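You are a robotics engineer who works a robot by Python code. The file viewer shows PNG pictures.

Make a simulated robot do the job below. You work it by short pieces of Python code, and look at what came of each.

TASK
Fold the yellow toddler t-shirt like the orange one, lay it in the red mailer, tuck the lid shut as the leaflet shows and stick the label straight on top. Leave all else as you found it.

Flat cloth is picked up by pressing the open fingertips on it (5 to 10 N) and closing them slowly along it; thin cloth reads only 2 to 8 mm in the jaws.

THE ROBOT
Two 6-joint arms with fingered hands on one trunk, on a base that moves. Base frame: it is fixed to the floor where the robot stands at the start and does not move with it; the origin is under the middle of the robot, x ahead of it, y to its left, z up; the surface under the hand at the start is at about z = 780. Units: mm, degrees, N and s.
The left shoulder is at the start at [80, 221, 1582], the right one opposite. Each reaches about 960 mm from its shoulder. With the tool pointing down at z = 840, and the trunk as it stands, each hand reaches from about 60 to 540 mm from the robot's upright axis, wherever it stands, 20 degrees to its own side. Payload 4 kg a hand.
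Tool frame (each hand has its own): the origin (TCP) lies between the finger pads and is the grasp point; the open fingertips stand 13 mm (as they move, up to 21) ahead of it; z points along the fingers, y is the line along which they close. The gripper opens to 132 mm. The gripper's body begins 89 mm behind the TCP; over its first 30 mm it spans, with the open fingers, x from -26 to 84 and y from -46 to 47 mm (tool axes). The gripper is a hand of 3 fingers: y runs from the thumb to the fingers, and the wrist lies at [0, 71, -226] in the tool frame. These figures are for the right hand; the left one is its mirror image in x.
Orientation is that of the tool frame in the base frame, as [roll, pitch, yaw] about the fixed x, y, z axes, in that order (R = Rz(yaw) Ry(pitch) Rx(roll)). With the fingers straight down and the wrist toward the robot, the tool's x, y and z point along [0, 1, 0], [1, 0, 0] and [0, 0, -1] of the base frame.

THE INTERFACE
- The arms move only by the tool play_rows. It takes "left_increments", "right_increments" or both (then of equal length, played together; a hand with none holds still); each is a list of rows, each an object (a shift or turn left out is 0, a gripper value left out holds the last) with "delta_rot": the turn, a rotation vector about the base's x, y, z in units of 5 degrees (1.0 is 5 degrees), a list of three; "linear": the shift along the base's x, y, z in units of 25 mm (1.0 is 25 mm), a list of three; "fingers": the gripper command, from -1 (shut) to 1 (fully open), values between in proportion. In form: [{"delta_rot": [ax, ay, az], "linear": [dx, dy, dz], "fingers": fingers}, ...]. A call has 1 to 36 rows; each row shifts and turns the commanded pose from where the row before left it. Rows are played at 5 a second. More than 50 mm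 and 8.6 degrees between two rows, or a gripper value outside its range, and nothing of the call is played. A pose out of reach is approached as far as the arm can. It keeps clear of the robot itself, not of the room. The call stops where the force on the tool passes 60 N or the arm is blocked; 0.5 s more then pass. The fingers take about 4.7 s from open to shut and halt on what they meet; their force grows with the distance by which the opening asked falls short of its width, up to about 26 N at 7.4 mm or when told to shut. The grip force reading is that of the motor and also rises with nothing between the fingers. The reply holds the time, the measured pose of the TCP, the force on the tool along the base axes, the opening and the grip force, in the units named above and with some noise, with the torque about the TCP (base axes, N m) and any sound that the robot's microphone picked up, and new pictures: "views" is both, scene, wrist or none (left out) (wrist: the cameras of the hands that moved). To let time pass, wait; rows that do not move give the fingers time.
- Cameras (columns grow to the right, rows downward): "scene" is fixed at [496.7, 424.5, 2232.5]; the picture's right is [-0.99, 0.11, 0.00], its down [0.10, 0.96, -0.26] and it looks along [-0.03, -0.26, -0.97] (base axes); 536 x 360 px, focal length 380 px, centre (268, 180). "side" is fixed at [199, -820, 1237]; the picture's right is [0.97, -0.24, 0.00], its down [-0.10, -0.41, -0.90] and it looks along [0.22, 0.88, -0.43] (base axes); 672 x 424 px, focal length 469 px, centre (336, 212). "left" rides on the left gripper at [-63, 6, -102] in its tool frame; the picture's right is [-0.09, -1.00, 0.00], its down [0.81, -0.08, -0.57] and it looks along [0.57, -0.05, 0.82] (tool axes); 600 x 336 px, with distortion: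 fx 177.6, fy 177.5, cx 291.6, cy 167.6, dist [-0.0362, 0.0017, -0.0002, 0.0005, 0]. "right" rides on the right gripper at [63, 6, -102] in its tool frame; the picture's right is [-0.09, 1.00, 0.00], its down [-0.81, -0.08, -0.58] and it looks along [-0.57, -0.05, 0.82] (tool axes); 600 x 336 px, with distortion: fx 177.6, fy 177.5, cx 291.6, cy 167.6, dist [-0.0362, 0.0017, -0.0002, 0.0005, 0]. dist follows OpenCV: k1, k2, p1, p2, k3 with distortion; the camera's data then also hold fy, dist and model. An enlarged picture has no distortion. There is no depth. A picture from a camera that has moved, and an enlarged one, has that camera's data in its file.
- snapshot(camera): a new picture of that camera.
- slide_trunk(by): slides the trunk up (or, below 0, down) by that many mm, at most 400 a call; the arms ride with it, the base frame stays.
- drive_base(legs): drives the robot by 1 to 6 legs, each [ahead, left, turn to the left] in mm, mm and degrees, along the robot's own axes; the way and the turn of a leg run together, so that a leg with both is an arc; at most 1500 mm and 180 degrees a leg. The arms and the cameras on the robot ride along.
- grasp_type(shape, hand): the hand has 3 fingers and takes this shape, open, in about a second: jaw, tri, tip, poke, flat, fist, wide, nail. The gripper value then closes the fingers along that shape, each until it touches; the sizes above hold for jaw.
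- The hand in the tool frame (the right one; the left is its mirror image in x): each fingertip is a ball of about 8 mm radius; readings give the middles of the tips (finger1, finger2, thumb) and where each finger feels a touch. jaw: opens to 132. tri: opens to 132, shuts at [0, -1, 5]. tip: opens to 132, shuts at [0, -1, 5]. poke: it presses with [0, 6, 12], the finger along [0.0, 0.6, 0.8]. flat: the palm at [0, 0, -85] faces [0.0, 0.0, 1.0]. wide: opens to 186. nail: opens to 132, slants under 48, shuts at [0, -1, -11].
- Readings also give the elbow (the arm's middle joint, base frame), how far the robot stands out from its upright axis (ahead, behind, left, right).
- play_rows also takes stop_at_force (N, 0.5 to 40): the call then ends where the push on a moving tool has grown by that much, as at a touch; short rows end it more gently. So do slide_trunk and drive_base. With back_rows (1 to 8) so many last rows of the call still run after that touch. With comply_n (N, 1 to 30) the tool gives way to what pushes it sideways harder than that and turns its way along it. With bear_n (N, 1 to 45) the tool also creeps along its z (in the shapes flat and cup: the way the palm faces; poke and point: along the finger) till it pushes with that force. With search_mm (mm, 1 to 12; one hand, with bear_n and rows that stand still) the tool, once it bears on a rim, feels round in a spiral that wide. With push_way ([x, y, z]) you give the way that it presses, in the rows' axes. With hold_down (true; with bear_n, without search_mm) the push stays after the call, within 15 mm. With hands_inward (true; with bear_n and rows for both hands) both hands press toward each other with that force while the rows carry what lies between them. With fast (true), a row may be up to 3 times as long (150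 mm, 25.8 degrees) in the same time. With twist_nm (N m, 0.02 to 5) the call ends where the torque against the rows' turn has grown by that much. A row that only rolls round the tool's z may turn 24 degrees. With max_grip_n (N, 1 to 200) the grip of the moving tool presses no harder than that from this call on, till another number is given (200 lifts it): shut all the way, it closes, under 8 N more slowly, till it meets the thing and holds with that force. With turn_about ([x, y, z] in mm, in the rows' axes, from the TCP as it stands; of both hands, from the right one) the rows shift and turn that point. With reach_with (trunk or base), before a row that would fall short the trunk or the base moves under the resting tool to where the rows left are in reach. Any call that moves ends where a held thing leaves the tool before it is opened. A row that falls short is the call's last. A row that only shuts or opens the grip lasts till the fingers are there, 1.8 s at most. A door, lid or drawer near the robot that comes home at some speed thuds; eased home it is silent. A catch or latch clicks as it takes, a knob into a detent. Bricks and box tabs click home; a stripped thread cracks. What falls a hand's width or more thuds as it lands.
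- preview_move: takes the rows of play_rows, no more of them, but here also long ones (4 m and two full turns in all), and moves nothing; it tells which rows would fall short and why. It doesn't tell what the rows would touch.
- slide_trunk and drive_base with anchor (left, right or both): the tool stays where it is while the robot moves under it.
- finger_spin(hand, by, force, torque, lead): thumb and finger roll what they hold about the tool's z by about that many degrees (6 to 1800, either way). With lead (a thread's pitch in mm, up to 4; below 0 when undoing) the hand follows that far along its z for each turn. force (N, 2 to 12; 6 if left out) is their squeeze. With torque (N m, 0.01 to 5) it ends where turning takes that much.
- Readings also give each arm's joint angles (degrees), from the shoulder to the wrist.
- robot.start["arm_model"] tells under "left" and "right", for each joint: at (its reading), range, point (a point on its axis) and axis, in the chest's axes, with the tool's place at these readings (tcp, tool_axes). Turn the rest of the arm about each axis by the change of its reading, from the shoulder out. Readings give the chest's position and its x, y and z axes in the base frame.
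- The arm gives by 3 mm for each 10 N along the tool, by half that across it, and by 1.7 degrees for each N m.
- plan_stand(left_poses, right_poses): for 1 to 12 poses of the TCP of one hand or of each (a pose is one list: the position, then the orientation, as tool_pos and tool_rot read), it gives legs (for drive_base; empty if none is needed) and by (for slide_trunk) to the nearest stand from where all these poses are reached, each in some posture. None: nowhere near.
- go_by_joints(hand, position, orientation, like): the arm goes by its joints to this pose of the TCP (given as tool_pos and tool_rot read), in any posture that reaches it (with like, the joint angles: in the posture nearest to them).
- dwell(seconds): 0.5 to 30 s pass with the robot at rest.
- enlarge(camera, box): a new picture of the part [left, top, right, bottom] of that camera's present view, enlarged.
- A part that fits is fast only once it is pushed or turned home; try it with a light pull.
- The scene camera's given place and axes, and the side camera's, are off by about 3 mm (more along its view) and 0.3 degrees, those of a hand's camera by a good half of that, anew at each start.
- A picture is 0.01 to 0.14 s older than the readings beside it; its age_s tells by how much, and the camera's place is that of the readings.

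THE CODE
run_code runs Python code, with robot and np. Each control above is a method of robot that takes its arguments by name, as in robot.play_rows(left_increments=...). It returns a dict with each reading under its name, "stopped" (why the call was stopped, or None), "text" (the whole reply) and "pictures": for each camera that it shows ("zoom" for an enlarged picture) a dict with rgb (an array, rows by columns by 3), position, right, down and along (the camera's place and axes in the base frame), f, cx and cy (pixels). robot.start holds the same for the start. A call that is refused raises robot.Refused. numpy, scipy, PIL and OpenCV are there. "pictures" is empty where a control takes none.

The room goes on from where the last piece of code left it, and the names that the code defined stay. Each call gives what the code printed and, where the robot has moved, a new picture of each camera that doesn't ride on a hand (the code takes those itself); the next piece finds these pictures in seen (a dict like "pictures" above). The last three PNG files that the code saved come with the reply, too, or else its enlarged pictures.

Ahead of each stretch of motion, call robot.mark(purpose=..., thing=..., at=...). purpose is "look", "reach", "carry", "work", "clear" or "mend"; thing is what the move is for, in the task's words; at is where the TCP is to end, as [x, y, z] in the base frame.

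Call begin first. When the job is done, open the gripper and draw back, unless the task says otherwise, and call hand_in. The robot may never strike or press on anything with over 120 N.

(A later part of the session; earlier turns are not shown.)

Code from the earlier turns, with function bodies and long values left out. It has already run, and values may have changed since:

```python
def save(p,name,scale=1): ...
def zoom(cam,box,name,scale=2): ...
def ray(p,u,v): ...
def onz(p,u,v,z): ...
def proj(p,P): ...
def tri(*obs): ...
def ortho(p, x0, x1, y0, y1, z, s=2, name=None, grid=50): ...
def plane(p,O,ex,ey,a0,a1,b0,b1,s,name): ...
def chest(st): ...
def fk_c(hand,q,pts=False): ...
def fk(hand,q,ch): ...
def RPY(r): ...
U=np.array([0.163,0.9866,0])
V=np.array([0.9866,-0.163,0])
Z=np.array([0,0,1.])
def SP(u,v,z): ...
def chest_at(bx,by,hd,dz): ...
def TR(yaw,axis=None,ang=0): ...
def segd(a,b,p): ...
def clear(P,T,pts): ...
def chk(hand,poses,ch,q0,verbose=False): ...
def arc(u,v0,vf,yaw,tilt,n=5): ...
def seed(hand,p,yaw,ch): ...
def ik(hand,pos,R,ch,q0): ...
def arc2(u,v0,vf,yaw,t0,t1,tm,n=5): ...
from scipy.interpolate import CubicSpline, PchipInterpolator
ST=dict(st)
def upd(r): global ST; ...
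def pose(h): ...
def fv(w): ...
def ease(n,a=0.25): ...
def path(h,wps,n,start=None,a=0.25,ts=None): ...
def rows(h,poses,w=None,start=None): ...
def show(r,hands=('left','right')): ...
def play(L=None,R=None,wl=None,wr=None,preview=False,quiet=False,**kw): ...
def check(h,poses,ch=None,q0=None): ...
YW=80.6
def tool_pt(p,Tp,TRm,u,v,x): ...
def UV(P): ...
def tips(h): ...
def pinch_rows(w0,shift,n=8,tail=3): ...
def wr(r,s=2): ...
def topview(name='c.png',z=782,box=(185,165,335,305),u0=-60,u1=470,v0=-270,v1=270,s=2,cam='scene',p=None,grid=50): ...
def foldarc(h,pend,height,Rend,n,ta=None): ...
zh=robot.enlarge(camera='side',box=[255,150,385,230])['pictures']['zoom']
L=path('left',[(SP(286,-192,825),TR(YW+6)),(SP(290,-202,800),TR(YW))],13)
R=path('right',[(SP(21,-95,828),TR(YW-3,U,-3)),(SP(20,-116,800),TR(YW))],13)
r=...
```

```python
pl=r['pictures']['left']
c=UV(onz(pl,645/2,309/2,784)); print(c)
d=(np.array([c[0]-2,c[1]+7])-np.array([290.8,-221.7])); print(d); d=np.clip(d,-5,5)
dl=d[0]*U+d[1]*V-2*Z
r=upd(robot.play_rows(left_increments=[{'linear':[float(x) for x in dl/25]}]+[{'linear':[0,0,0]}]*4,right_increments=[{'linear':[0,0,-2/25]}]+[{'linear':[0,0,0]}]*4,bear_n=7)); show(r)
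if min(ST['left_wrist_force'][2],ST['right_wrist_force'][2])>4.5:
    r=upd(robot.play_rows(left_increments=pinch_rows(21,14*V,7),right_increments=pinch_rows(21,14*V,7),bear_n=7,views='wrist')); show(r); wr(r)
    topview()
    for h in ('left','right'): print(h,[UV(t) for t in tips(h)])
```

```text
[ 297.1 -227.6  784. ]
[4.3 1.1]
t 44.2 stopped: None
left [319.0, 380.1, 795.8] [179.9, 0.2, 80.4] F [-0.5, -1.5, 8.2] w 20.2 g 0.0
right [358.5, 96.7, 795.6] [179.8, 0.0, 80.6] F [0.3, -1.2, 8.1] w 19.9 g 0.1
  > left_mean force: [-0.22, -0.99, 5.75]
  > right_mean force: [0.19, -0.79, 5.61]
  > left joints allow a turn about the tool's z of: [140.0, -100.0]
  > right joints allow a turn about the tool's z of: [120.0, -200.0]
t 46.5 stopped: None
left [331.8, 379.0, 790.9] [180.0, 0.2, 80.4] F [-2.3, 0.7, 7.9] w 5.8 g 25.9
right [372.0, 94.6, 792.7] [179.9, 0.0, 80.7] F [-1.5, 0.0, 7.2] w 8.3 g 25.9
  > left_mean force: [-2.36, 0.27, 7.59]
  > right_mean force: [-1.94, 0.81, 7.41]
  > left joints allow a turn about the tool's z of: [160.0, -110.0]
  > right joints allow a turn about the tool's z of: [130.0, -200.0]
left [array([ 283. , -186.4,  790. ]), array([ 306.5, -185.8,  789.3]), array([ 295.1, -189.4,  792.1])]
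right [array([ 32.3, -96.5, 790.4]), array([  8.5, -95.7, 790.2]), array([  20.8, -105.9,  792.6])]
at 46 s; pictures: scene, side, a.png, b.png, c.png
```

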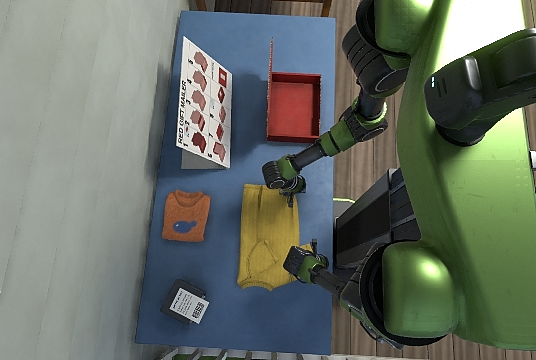

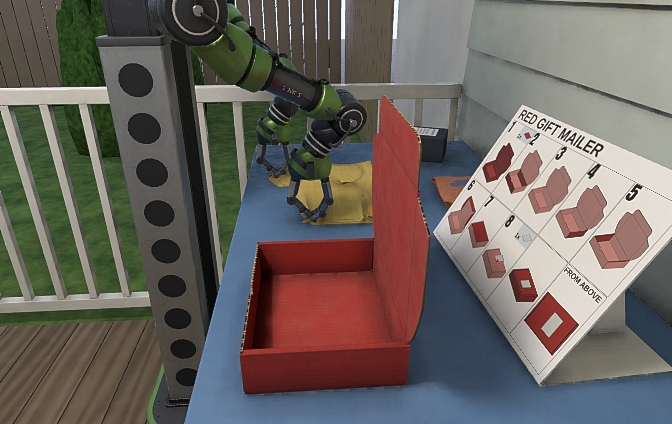

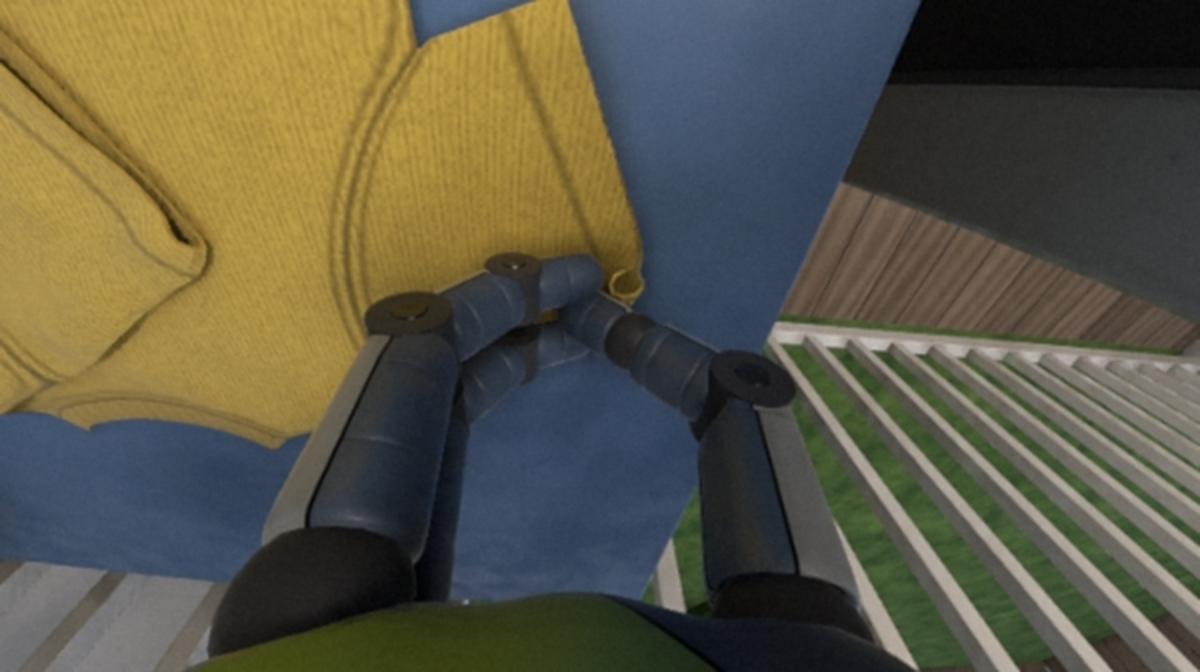

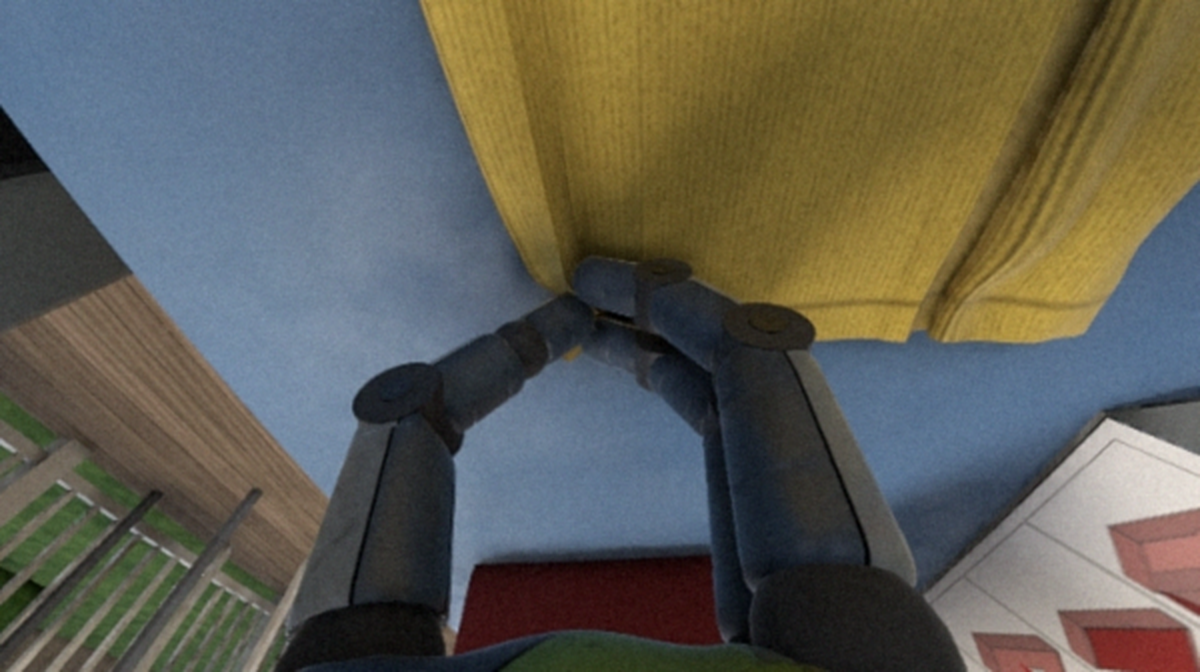

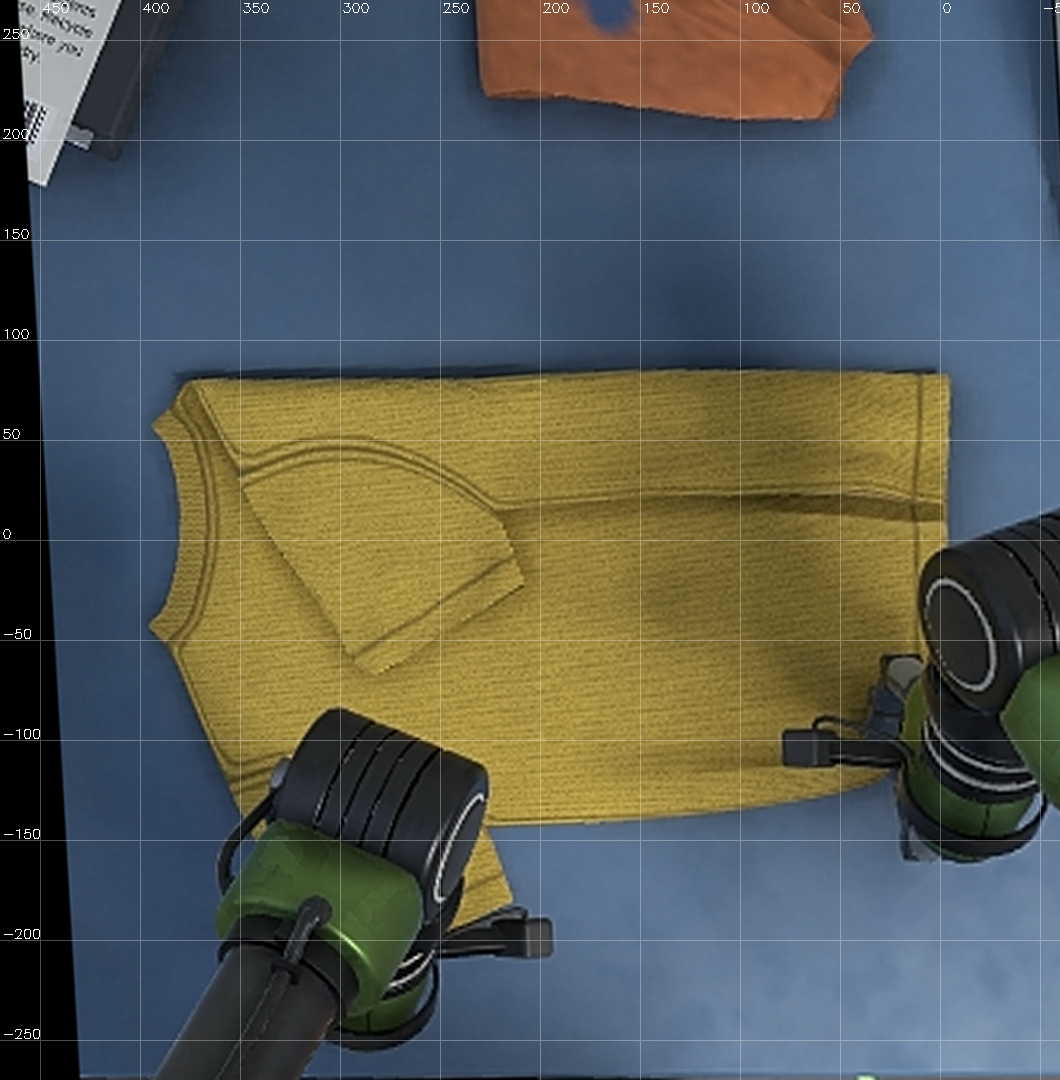

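```python
def foldarc2(h,pend,height,tilts,n,yaws=(YW,YW,YW),ax=U,tt=(0,.5,1)):
    p0,R0=pose(h); out=[]
    ft=PchipInterpolator(tt,tilts); fy=PchipInterpolator((0,.5,1),yaws)
    for t in np.clip(ease(n,0.2),0,1):
        s=0.6*(1-np.cos(np.pi*t))/2+0.4*t
        out.append((p0+(pend-p0)*s+Z*height*np.sin(np.pi*t),TR(float(fy(t)),ax,float(ft(t)))))
    return out
L=foldarc2('left',SP(293,27,811),90,(0,-8,-3,8),20,tt=(0,.5,.75,1))
R=foldarc2('right',SP(20,-56,804),24,(0,0,3,8),20,tt=(0,.5,.75,1))
Q=check('left',L);print(Q[:,5].round());Q=check('right',R);print(Q[:,5].round())
r=play(L,R,preview=True)
if 'fall short' not in r['text']:
    robot.mark(purpose='work',thing='yellow t-shirt',at=[float(x) for x in L[-1][0]])
    r=play(L,R,views='wrist'); wr(r); topview()
```

```text
left err 0.0 lidclear 377 min [ -33.  -31.    0.   56.    9. -114.   11.] max [-12.   7.   0. 105.  20. -93.  29.] maxstep 8.0
[ -93.  -94.  -94.  -96.  -98. -100. -103. -105. -107. -109. -110. -112.
 -113. -114. -114. -113. -113. -112. -111. -110.]
right err 0.0 lidclear 86 min [ -25.  -16.    0.   69.   15. -109.   18.] max [-19.  -5.   0.  83.  17. -99.  23.] maxstep 2.0
[ -99. -100. -100. -101. -102. -103. -104. -104. -105. -105. -106. -106.
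 -107. -108. -108. -108. -109. -109. -109. -109.]
every row is in reach
left fingertips at the last pose, as now bent (base frame): [[545.0, 330.0, 808.0], [549.0, 353.0, 808.0], [544.0, 342.0, 811.0]]
right fingertips at the last pose, as now bent (base frame): [[426.0, 97.0, 799.0], [422.0, 73.0, 799.0], [414.0, 87.0, 802.0]]
t 47.6 stopped: stopped in row 4 (left hand): the held thing left the tool; the commanded pose is now the measured one
left [348.2, 376.4, 824.6] [176.3, -0.3, 80.6] F [0.2, -0.2, -0.7] w 0.0 g 22.3
right [376.1, 93.6, 800.3] [179.9, -0.1, 80.6] F [0.0, 0.3, -0.2] w 7.0 g 25.9
  > left joints allow a turn about the tool's z of: [160.0, -110.0]
  > right joints allow a turn about the tool's z of: [130.0, -200.0]
  > stopped in row 4 (left hand): the held thing left the tool; the commanded pose is now the measured one
at 48 s; pictures: scene, side, a.png, b.png, c.png
```

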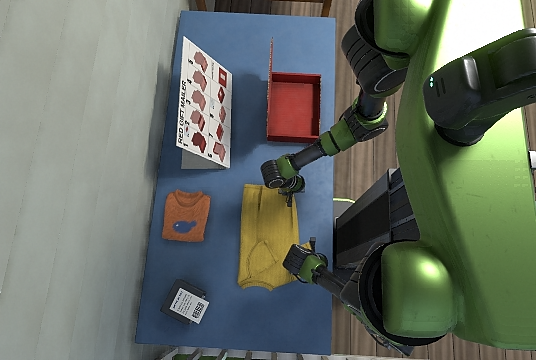

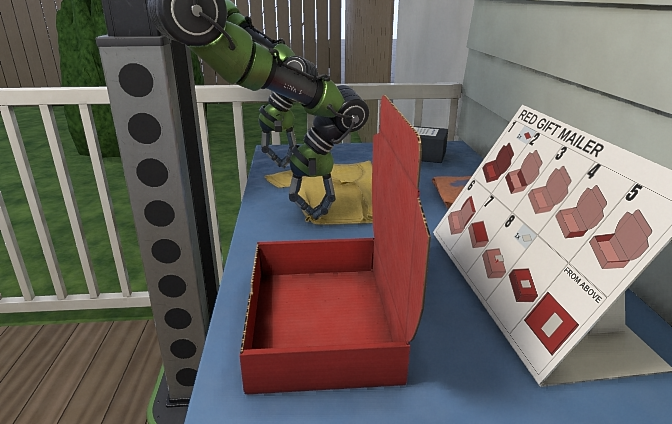

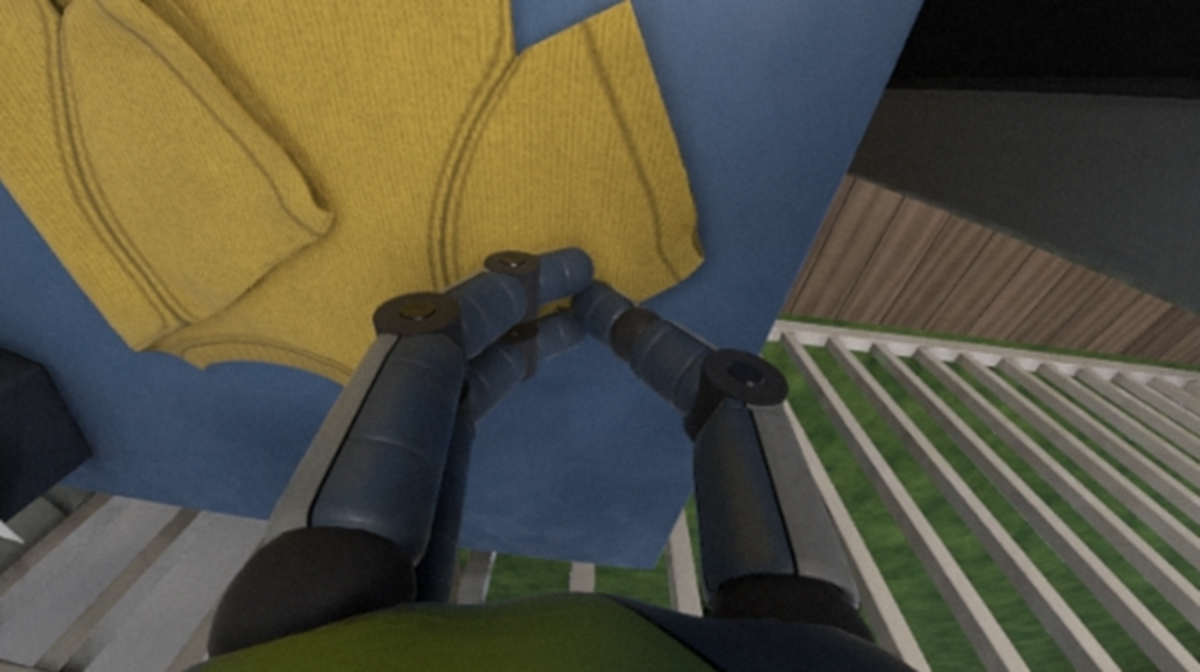

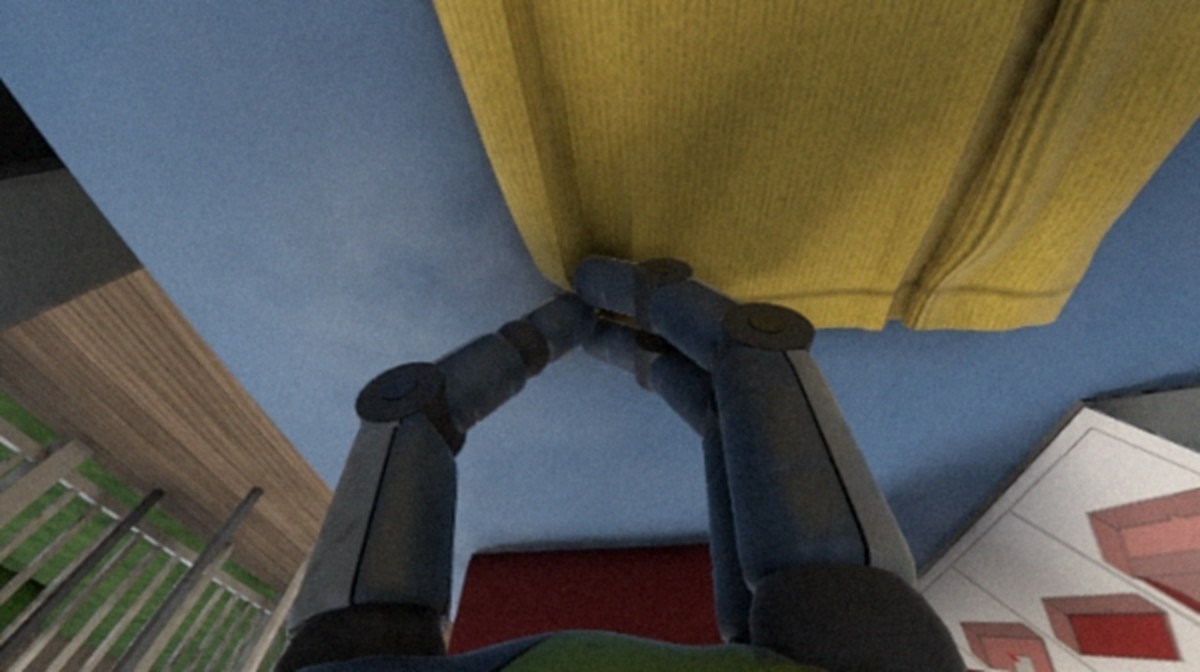

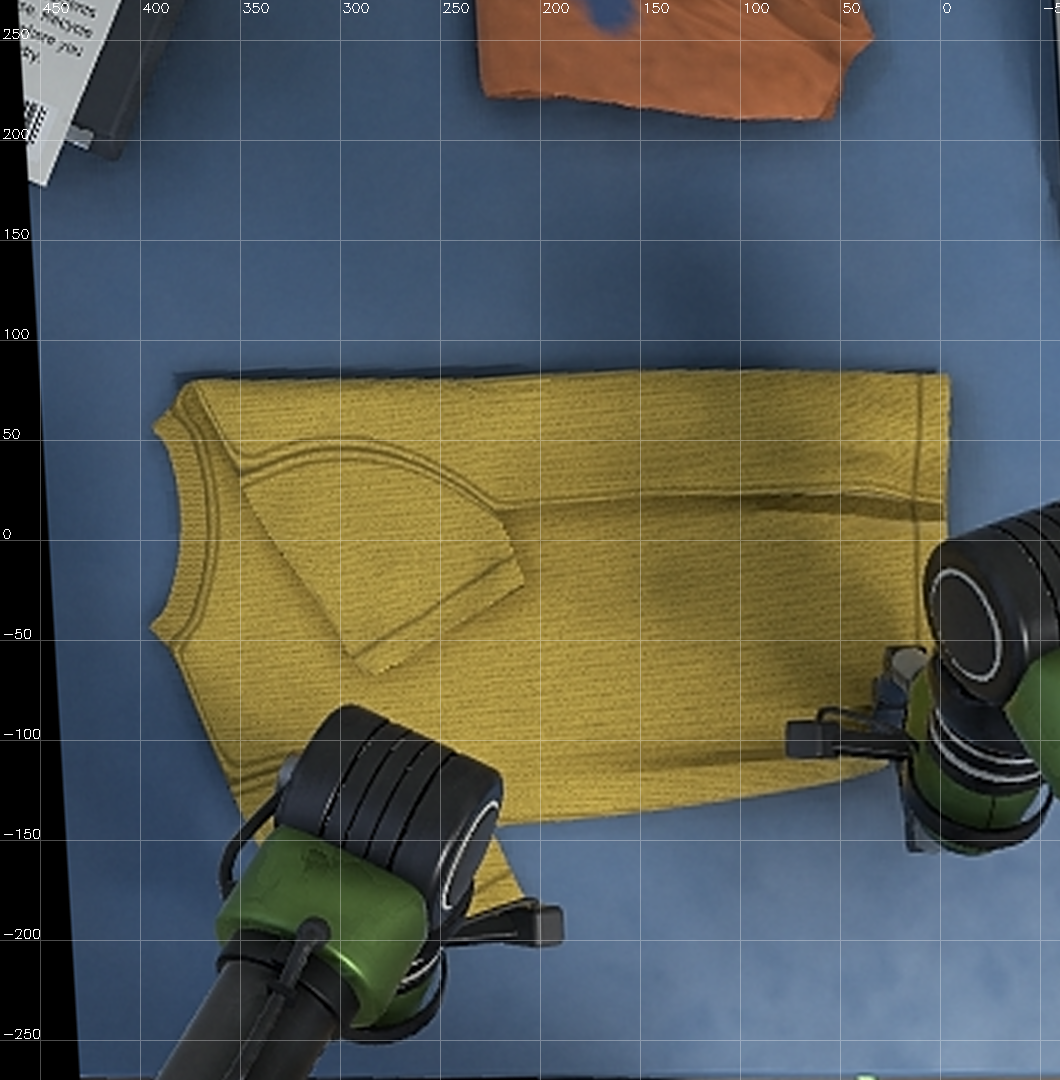

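```python
pl=r['pictures']['left']
c=UV(onz(pl,704/2,260/2,784)); print(c, UV(onz(pl,630/2,2/2,784)),UV(onz(pl,640/2,303/2,784)))
gu,gv=c[0]-7,c[1]+12+23
robot.mark(purpose='mend',thing='yellow t-shirt',at=[float(x) for x in SP(gu,gv,796)])
L=path('left',[(SP(gu,gv,812),TR(YW)),(SP(gu,gv,800),TR(YW))],8)
r=play(L,None,30,quiet=True)
r=upd(robot.play_rows(left_increments=[{'linear':[0,0,-2/25]}]+[{'linear':[0,0,0]}]*4,bear_n=7,views='wrist')); show(r); save(r['pictures']['left'],'b.png',2)
print([UV(t) for t in tips('left')])
if ST['left_wrist_force'][2]>4.5:
    r=upd(robot.play_rows(left_increments=pinch_rows(30,18*V,8),bear_n=7,views='wrist')); show(r); wr(r)
    print([UV(t) for t in tips('left')])
```

```text
[ 287.4 -219.7  784. ] [ 208.6 -175.3  784. ] [ 311.4 -196.8  784. ]
t 51.0 stopped: None
left [332.6, 363.9, 796.1] [179.9, -0.3, 80.6] F [0.4, 0.1, 8.9] w 29.9 g 0.1
right [376.0, 93.6, 800.1] [-180.0, -0.1, 80.6] F [-0.1, 0.4, 0.0] w 6.3 g 26.1
  > left_mean force: [0.44, 0.08, 6.51]
  > right_mean force: [-0.19, 0.28, -0.2]
  > left joints allow a turn about the tool's z of: [180.0, -100.0]
[array([ 268.4, -161.9,  791.6]), array([ 292.3, -162.2,  790.5]), array([ 279.9, -209.2,  791.9])]
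t 53.4 stopped: None
left [349.7, 361.1, 792.9] [179.9, -0.3, 80.6] F [-2.2, 0.2, 7.8] w 9.9 g 26.1
right [375.8, 93.6, 800.2] [179.9, -0.1, 80.6] F [-0.1, 0.3, -0.1] w 6.3 g 26.1
  > left_mean force: [-2.17, 0.63, 7.77]
  > right_mean force: [-0.16, 0.26, -0.18]
  > left joints allow a turn about the tool's z of: [220.0, -110.0]
[array([ 268.4, -160.5,  789. ]), array([ 292.1, -160.5,  789.9]), array([ 280. , -173.1,  794.5])]
at 53 s; pictures: scene, side, b.png, a.png
```

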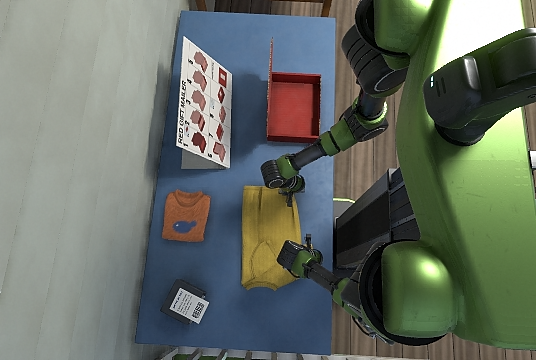

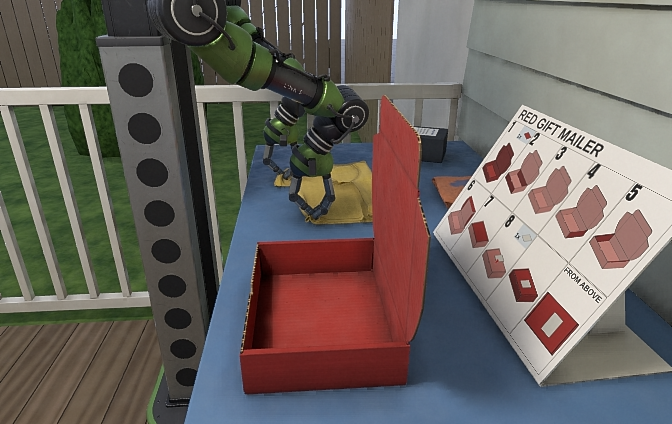

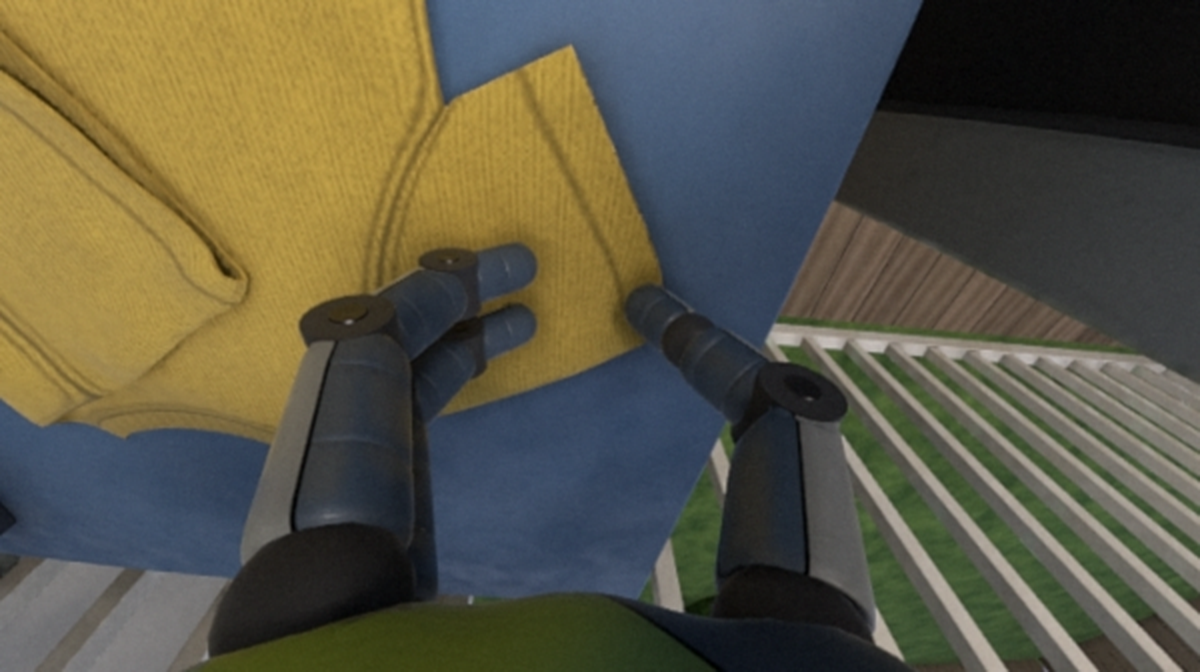

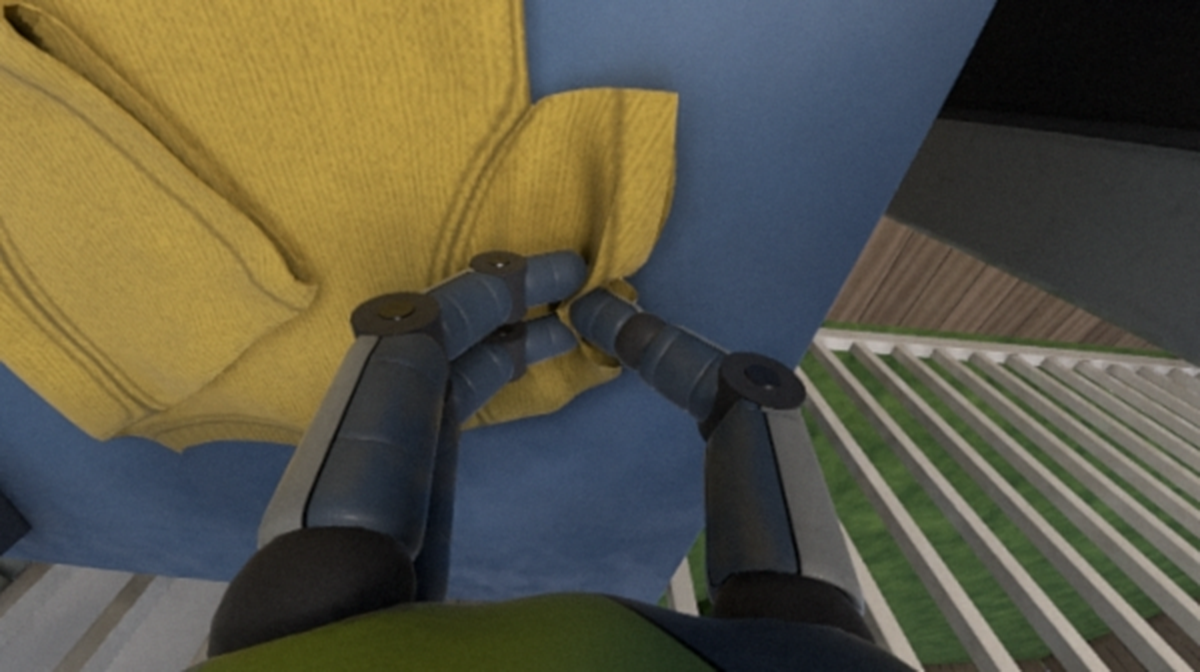

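```python
topview(); print(UV(pose('left')[0]),UV(pose('right')[0]))
```

```text
[ 280.  -167.7  792.9] [ 20.3 -98.3 800.2]
at 53 s; pictures: c.png
```

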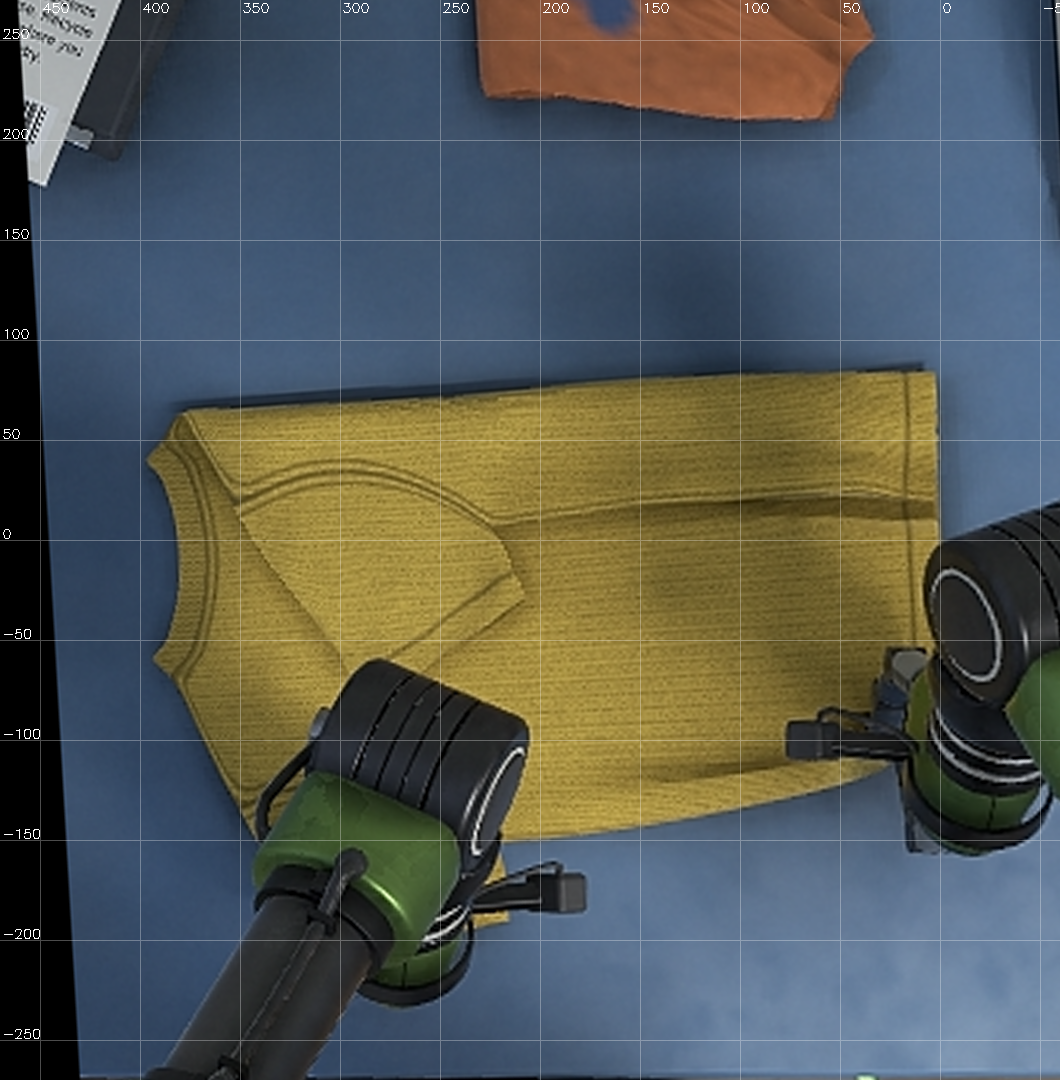

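```python
L=foldarc2('left',SP(286,-22,811),62,(0,-3,0,6),18,tt=(0,.5,.75,1))
R=foldarc2('right',SP(22,-56,804),20,(0,0,3,8),18,tt=(0,.5,.75,1))
Q=check('left',L);print(Q[:,5].round());Q=check('right',R)
r=play(L,R,preview=True)
if 'fall short' not in r['text']:
    robot.mark(purpose='work',thing='yellow t-shirt',at=[float(x) for x in L[-1][0]])
    r=play(L,R,views='wrist'); wr(r); topview()
```

```text
left err 0.0 lidclear 369 min [ -33.  -26.    0.   68.   11. -112.   14.] max [-15.  -3.   0.  97.  21. -95.  29.] maxstep 5.0
[ -95.  -96.  -97.  -99. -101. -103. -105. -107. -109. -110. -111. -112.
 -112. -112. -111. -111. -110. -110.]
right err 0.0 lidclear 88 min [ -25.  -16.    0.   69.   15. -109.   18.] max [ -19.   -5.    0.   83.   16. -101.   23.] maxstep 2.0
every row is in reach
left fingertips at the last pose, as now bent (base frame): [[500.0, 331.0, 805.0], [504.0, 354.0, 805.0], [491.0, 344.0, 810.0]]
right fingertips at the last pose, as now bent (base frame): [[425.0, 99.0, 800.0], [422.0, 75.0, 800.0], [414.0, 89.0, 804.0]]
t 57.4 stopped: None
left [496.5, 343.4, 808.8] [-173.9, 0.2, 80.5] F [-0.3, 0.0, -0.2] w 8.2 g 26.4
right [418.8, 88.4, 804.0] [-171.9, 0.2, 80.5] F [-0.3, 0.0, 0.8] w 6.3 g 26.7
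  > left joints allow a turn about the tool's z of: [190.0, -150.0]
  > right joints allow a turn about the tool's z of: [140.0, -190.0]
at 57 s; pictures: scene, side, a.png, b.png, c.png
```

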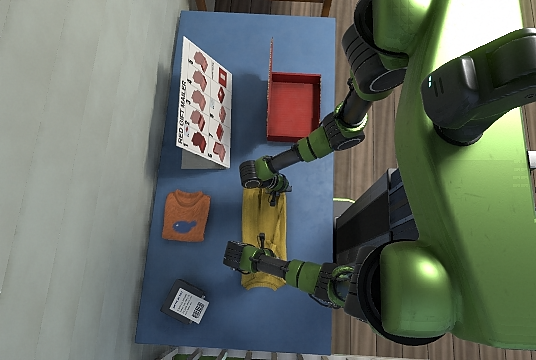

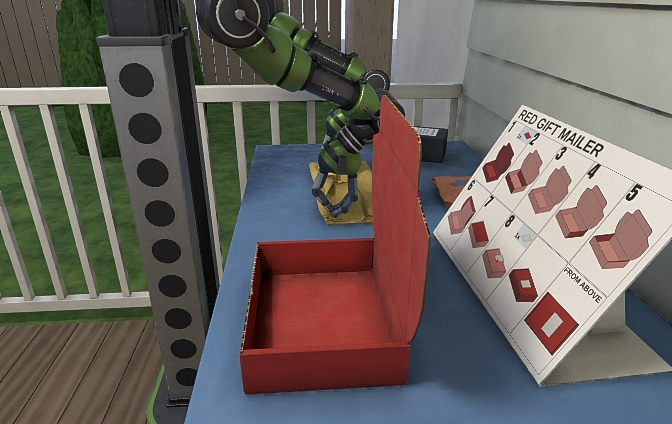

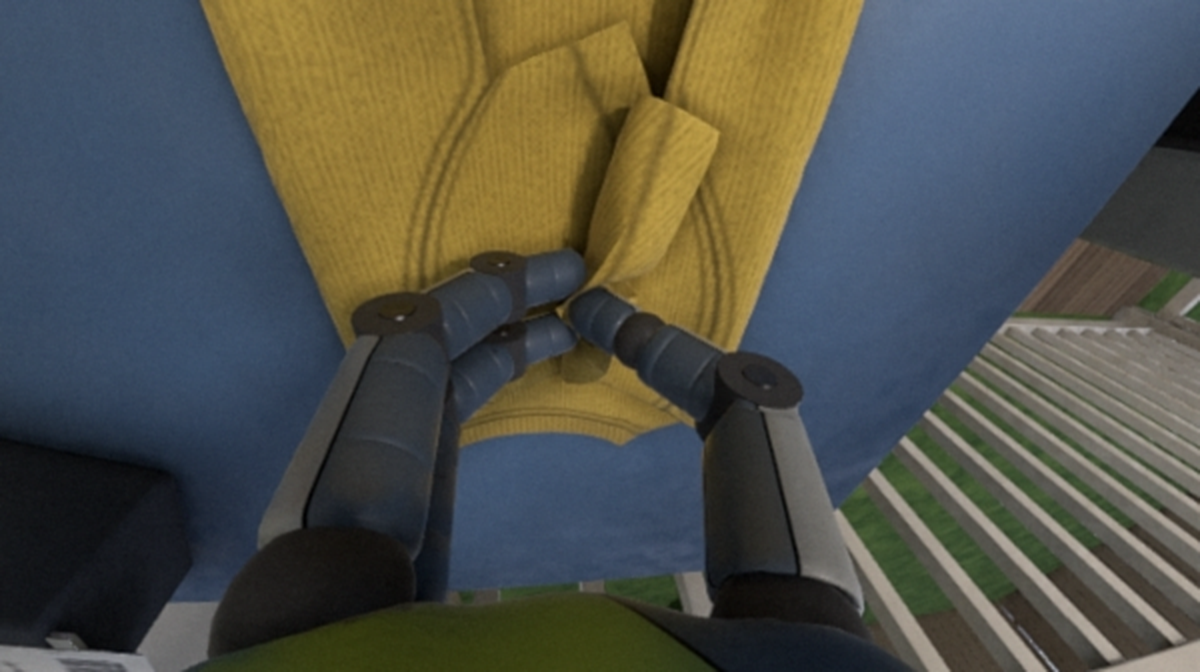

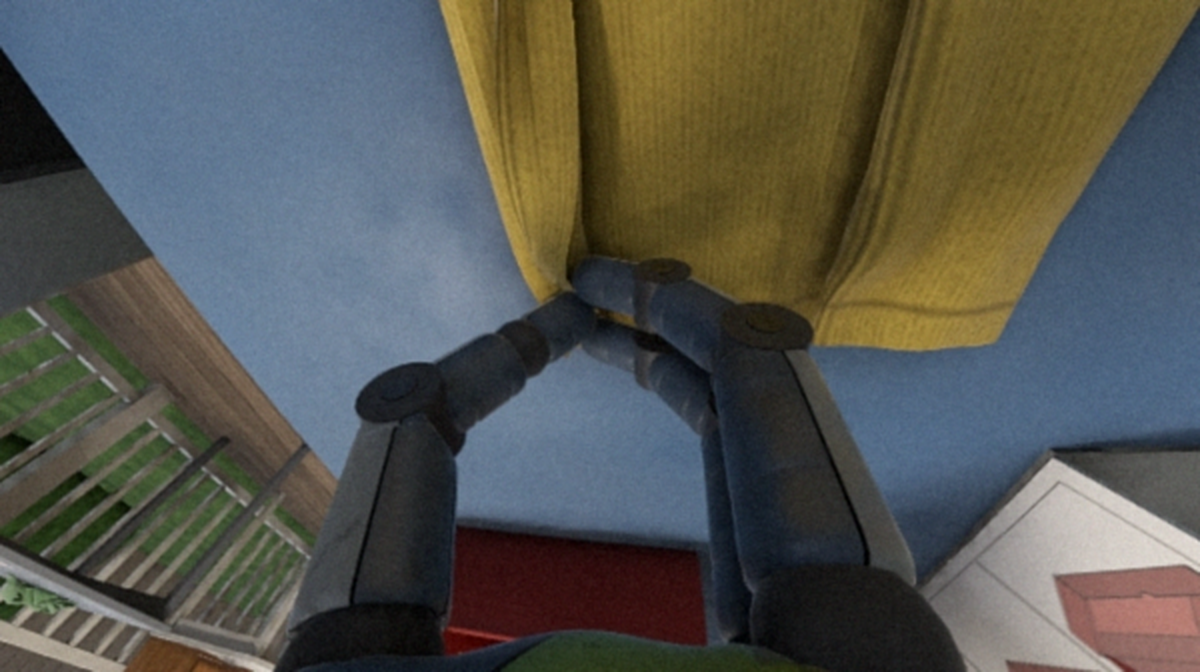

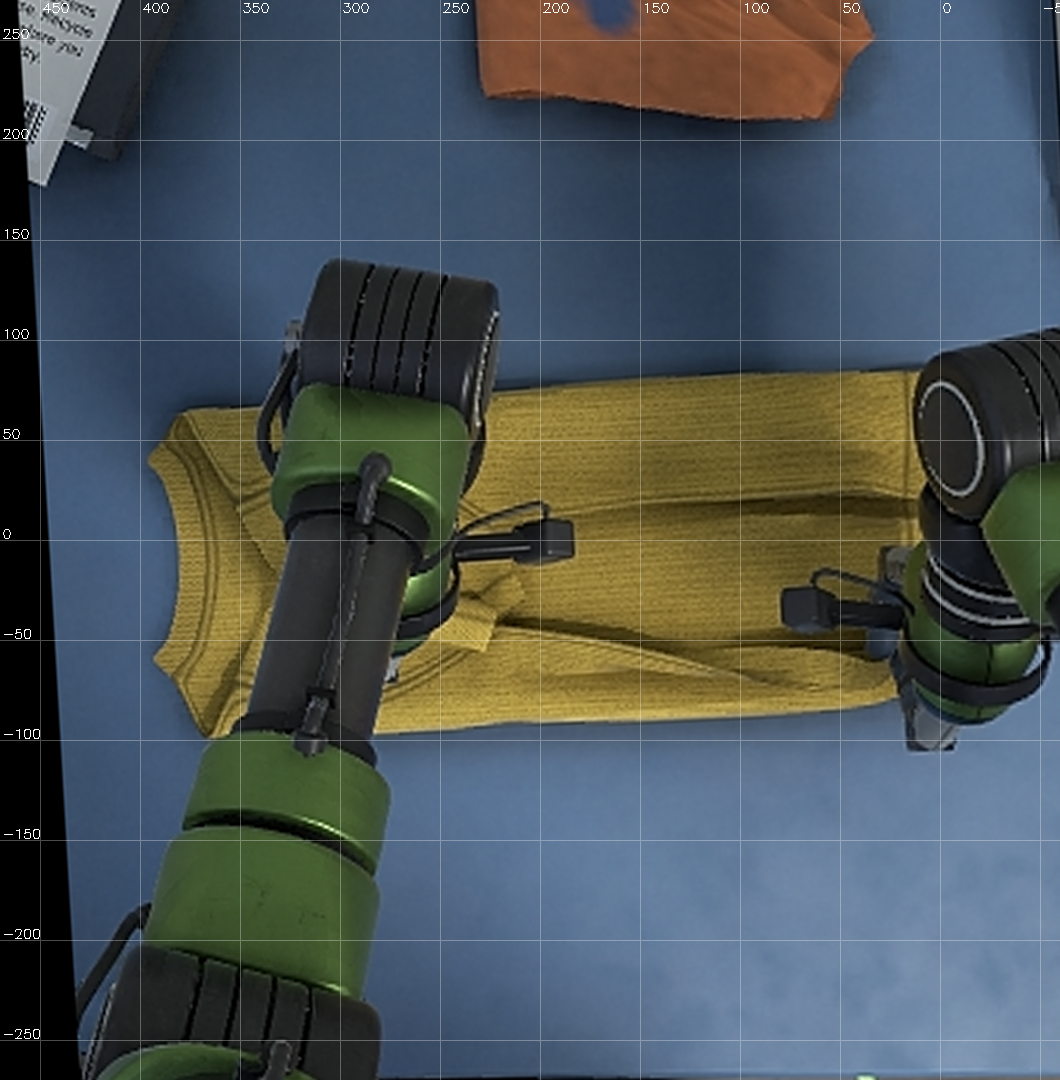

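```python
robot.mark(purpose='clear',thing='yellow t-shirt',at=[float(x) for x in SP(274,-40,816)])
L=path('left',[(SP(286,-22,813),TR(YW,U,3)),(SP(280,-33,824),TR(YW,U,-8)),(SP(274,-41,816),TR(YW,U,-14))],12,ts=[0,.3,.7,1])
R=path('right',[(SP(22,-54,807),TR(YW,U,4)),(SP(23,-62,819),TR(YW,U,-8)),(SP(24,-68,811),TR(YW,U,-14))],12,ts=[0,.3,.7,1])
check('left',L);check('right',R)
r=play(L,R,44,44,views='wrist'); wr(r); topview()
for h in ('left','right'): print(h,[UV(t) for t in tips(h)])
```

```text
left err 0.0 lidclear 359 min [ -25.  -18.    0.   68.   11. -109.   14.] max [-15.  -3.   0.  86.  11. -92.  23.] maxstep 4.0
right err 0.0 lidclear 88 min [ -29.  -21.    0.   69.   13. -109.   19.] max [-19.  -6.   0.  88.  15. -89.  27.] maxstep 4.0
t 60.4 stopped: None
left [473.4, 334.9, 815.5] [165.8, -0.1, 80.5] F [1.1, 0.2, 1.2] w 43.9 g 0.0
right [405.9, 91.9, 811.0] [165.9, -0.3, 80.6] F [0.3, 0.7, -0.2] w 44.9 g 0.2
  > left joints allow a turn about the tool's z of: [210.0, -130.0]
  > right joints allow a turn about the tool's z of: [120.0, -220.0]
left [array([262.5, -11.3, 818.3]), array([286. , -11.5, 817.7]), array([274.6, -70.1, 804.2])]
right [array([ 35.5, -38. , 813.5]), array([ 11.8, -38.5, 813. ]), array([ 23.9, -97.6, 798.5])]
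at 60 s; pictures: scene, side, a.png, b.png, c.png
```

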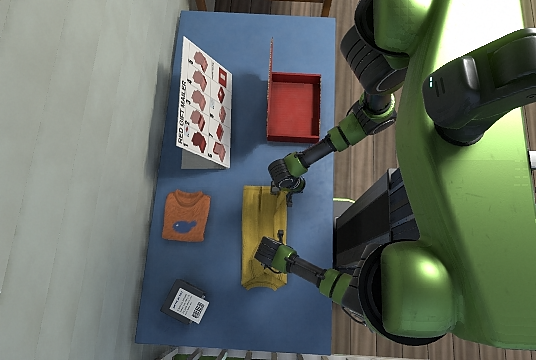

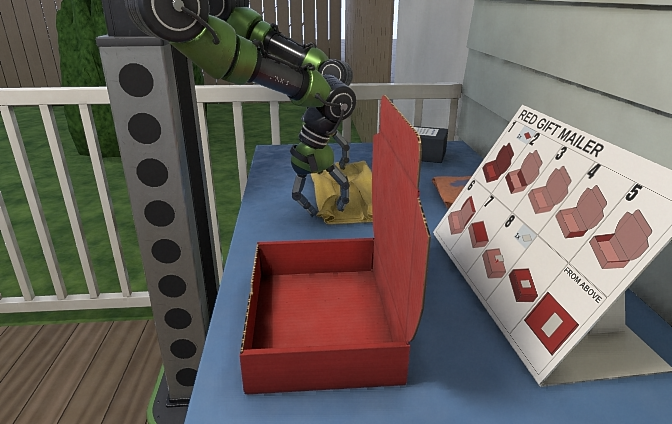

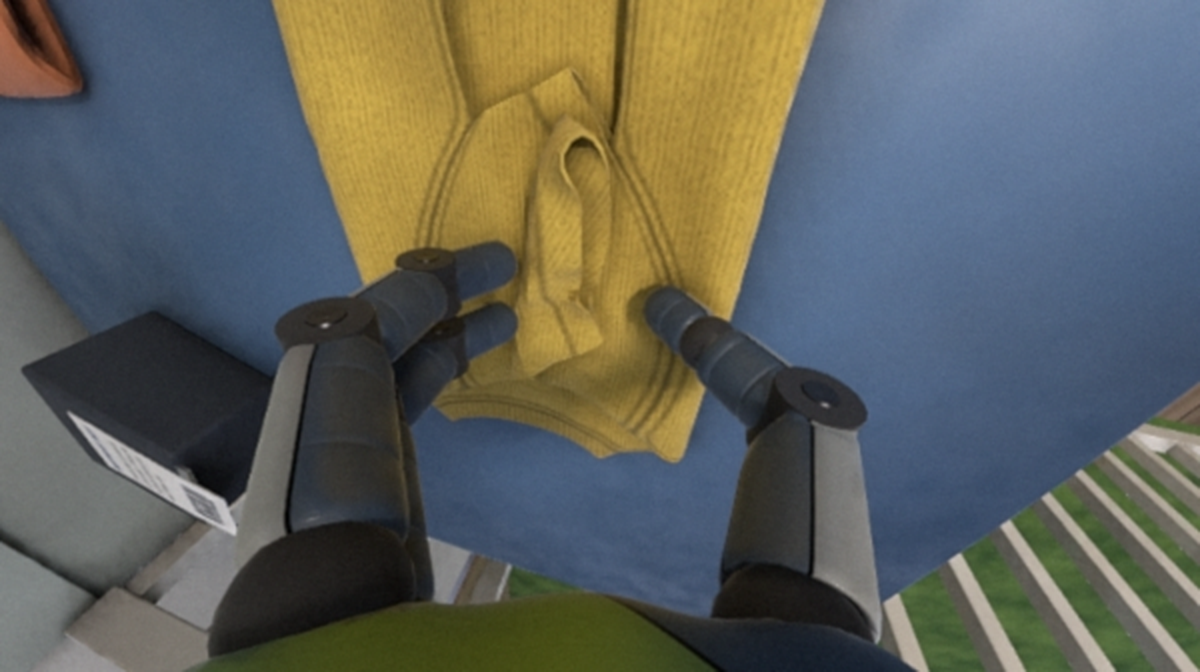

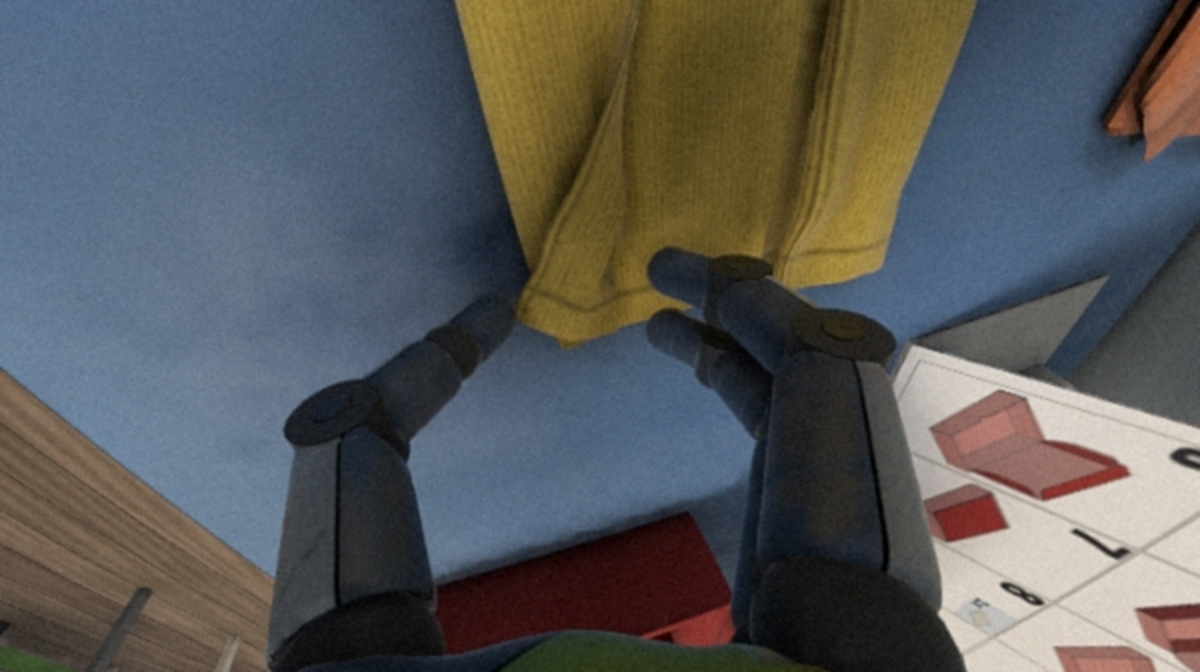

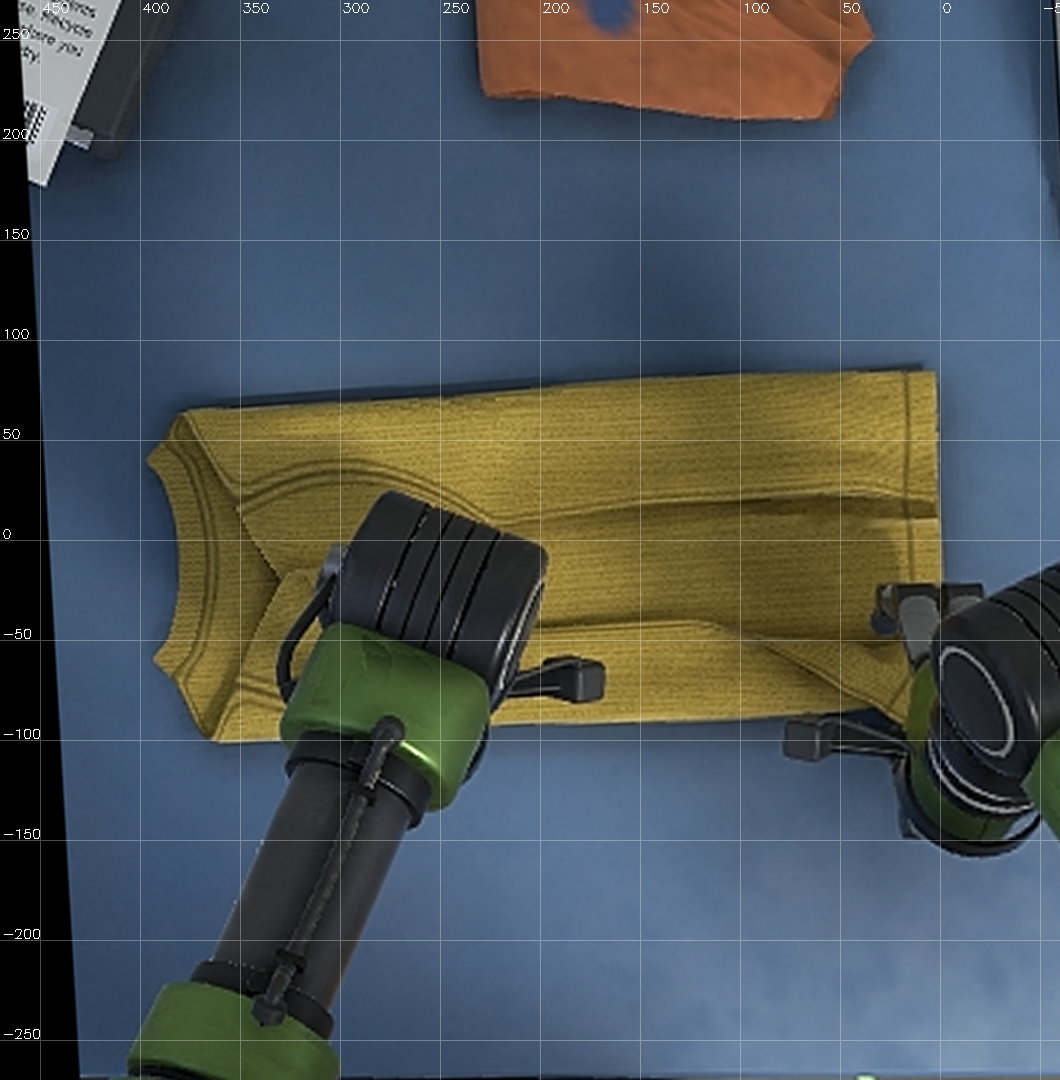

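```python
robot.mark(purpose='work',thing='yellow t-shirt',at=[float(x) for x in SP(276,55,817)])
L=path('left',[(SP(274,5,818),TR(YW,U,-14)),(SP(276,55,817),TR(YW,U,-14))],14)
R=path('right',[(SP(22,-45,815),TR(YW,U,-16)),(SP(20,-14,813),TR(YW,U,-18))],14)
check('left',L);check('right',R)
r=play(L,R,views='wrist'); wr(r); topview()
```

```text
left err 0.0 lidclear 357 min [-25. -18.   0.  75.   7. -95.  16.] max [-17.  -5.   0.  86.  10. -92.  23.] maxstep 1.0
right err 0.0 lidclear 102 min [-29. -21.   0.  85.   9. -89.  22.] max [-24. -17.   0.  88.  13. -88.  27.] maxstep 0.0
t 63.6 stopped: None
left [568.8, 320.9, 817.6] [166.4, 0.0, 80.6] F [0.7, 0.0, 0.2] w 43.9 g 0.0
right [458.7, 79.4, 812.9] [162.2, -0.1, 80.5] F [0.1, 0.9, -0.2] w 44.9 g 0.0
  > left joints allow a turn about the tool's z of: [190.0, -140.0]
  > right joints allow a turn about the tool's z of: [300.0, -340.0]
at 64 s; pictures: scene, side, a.png, b.png, c.png
```

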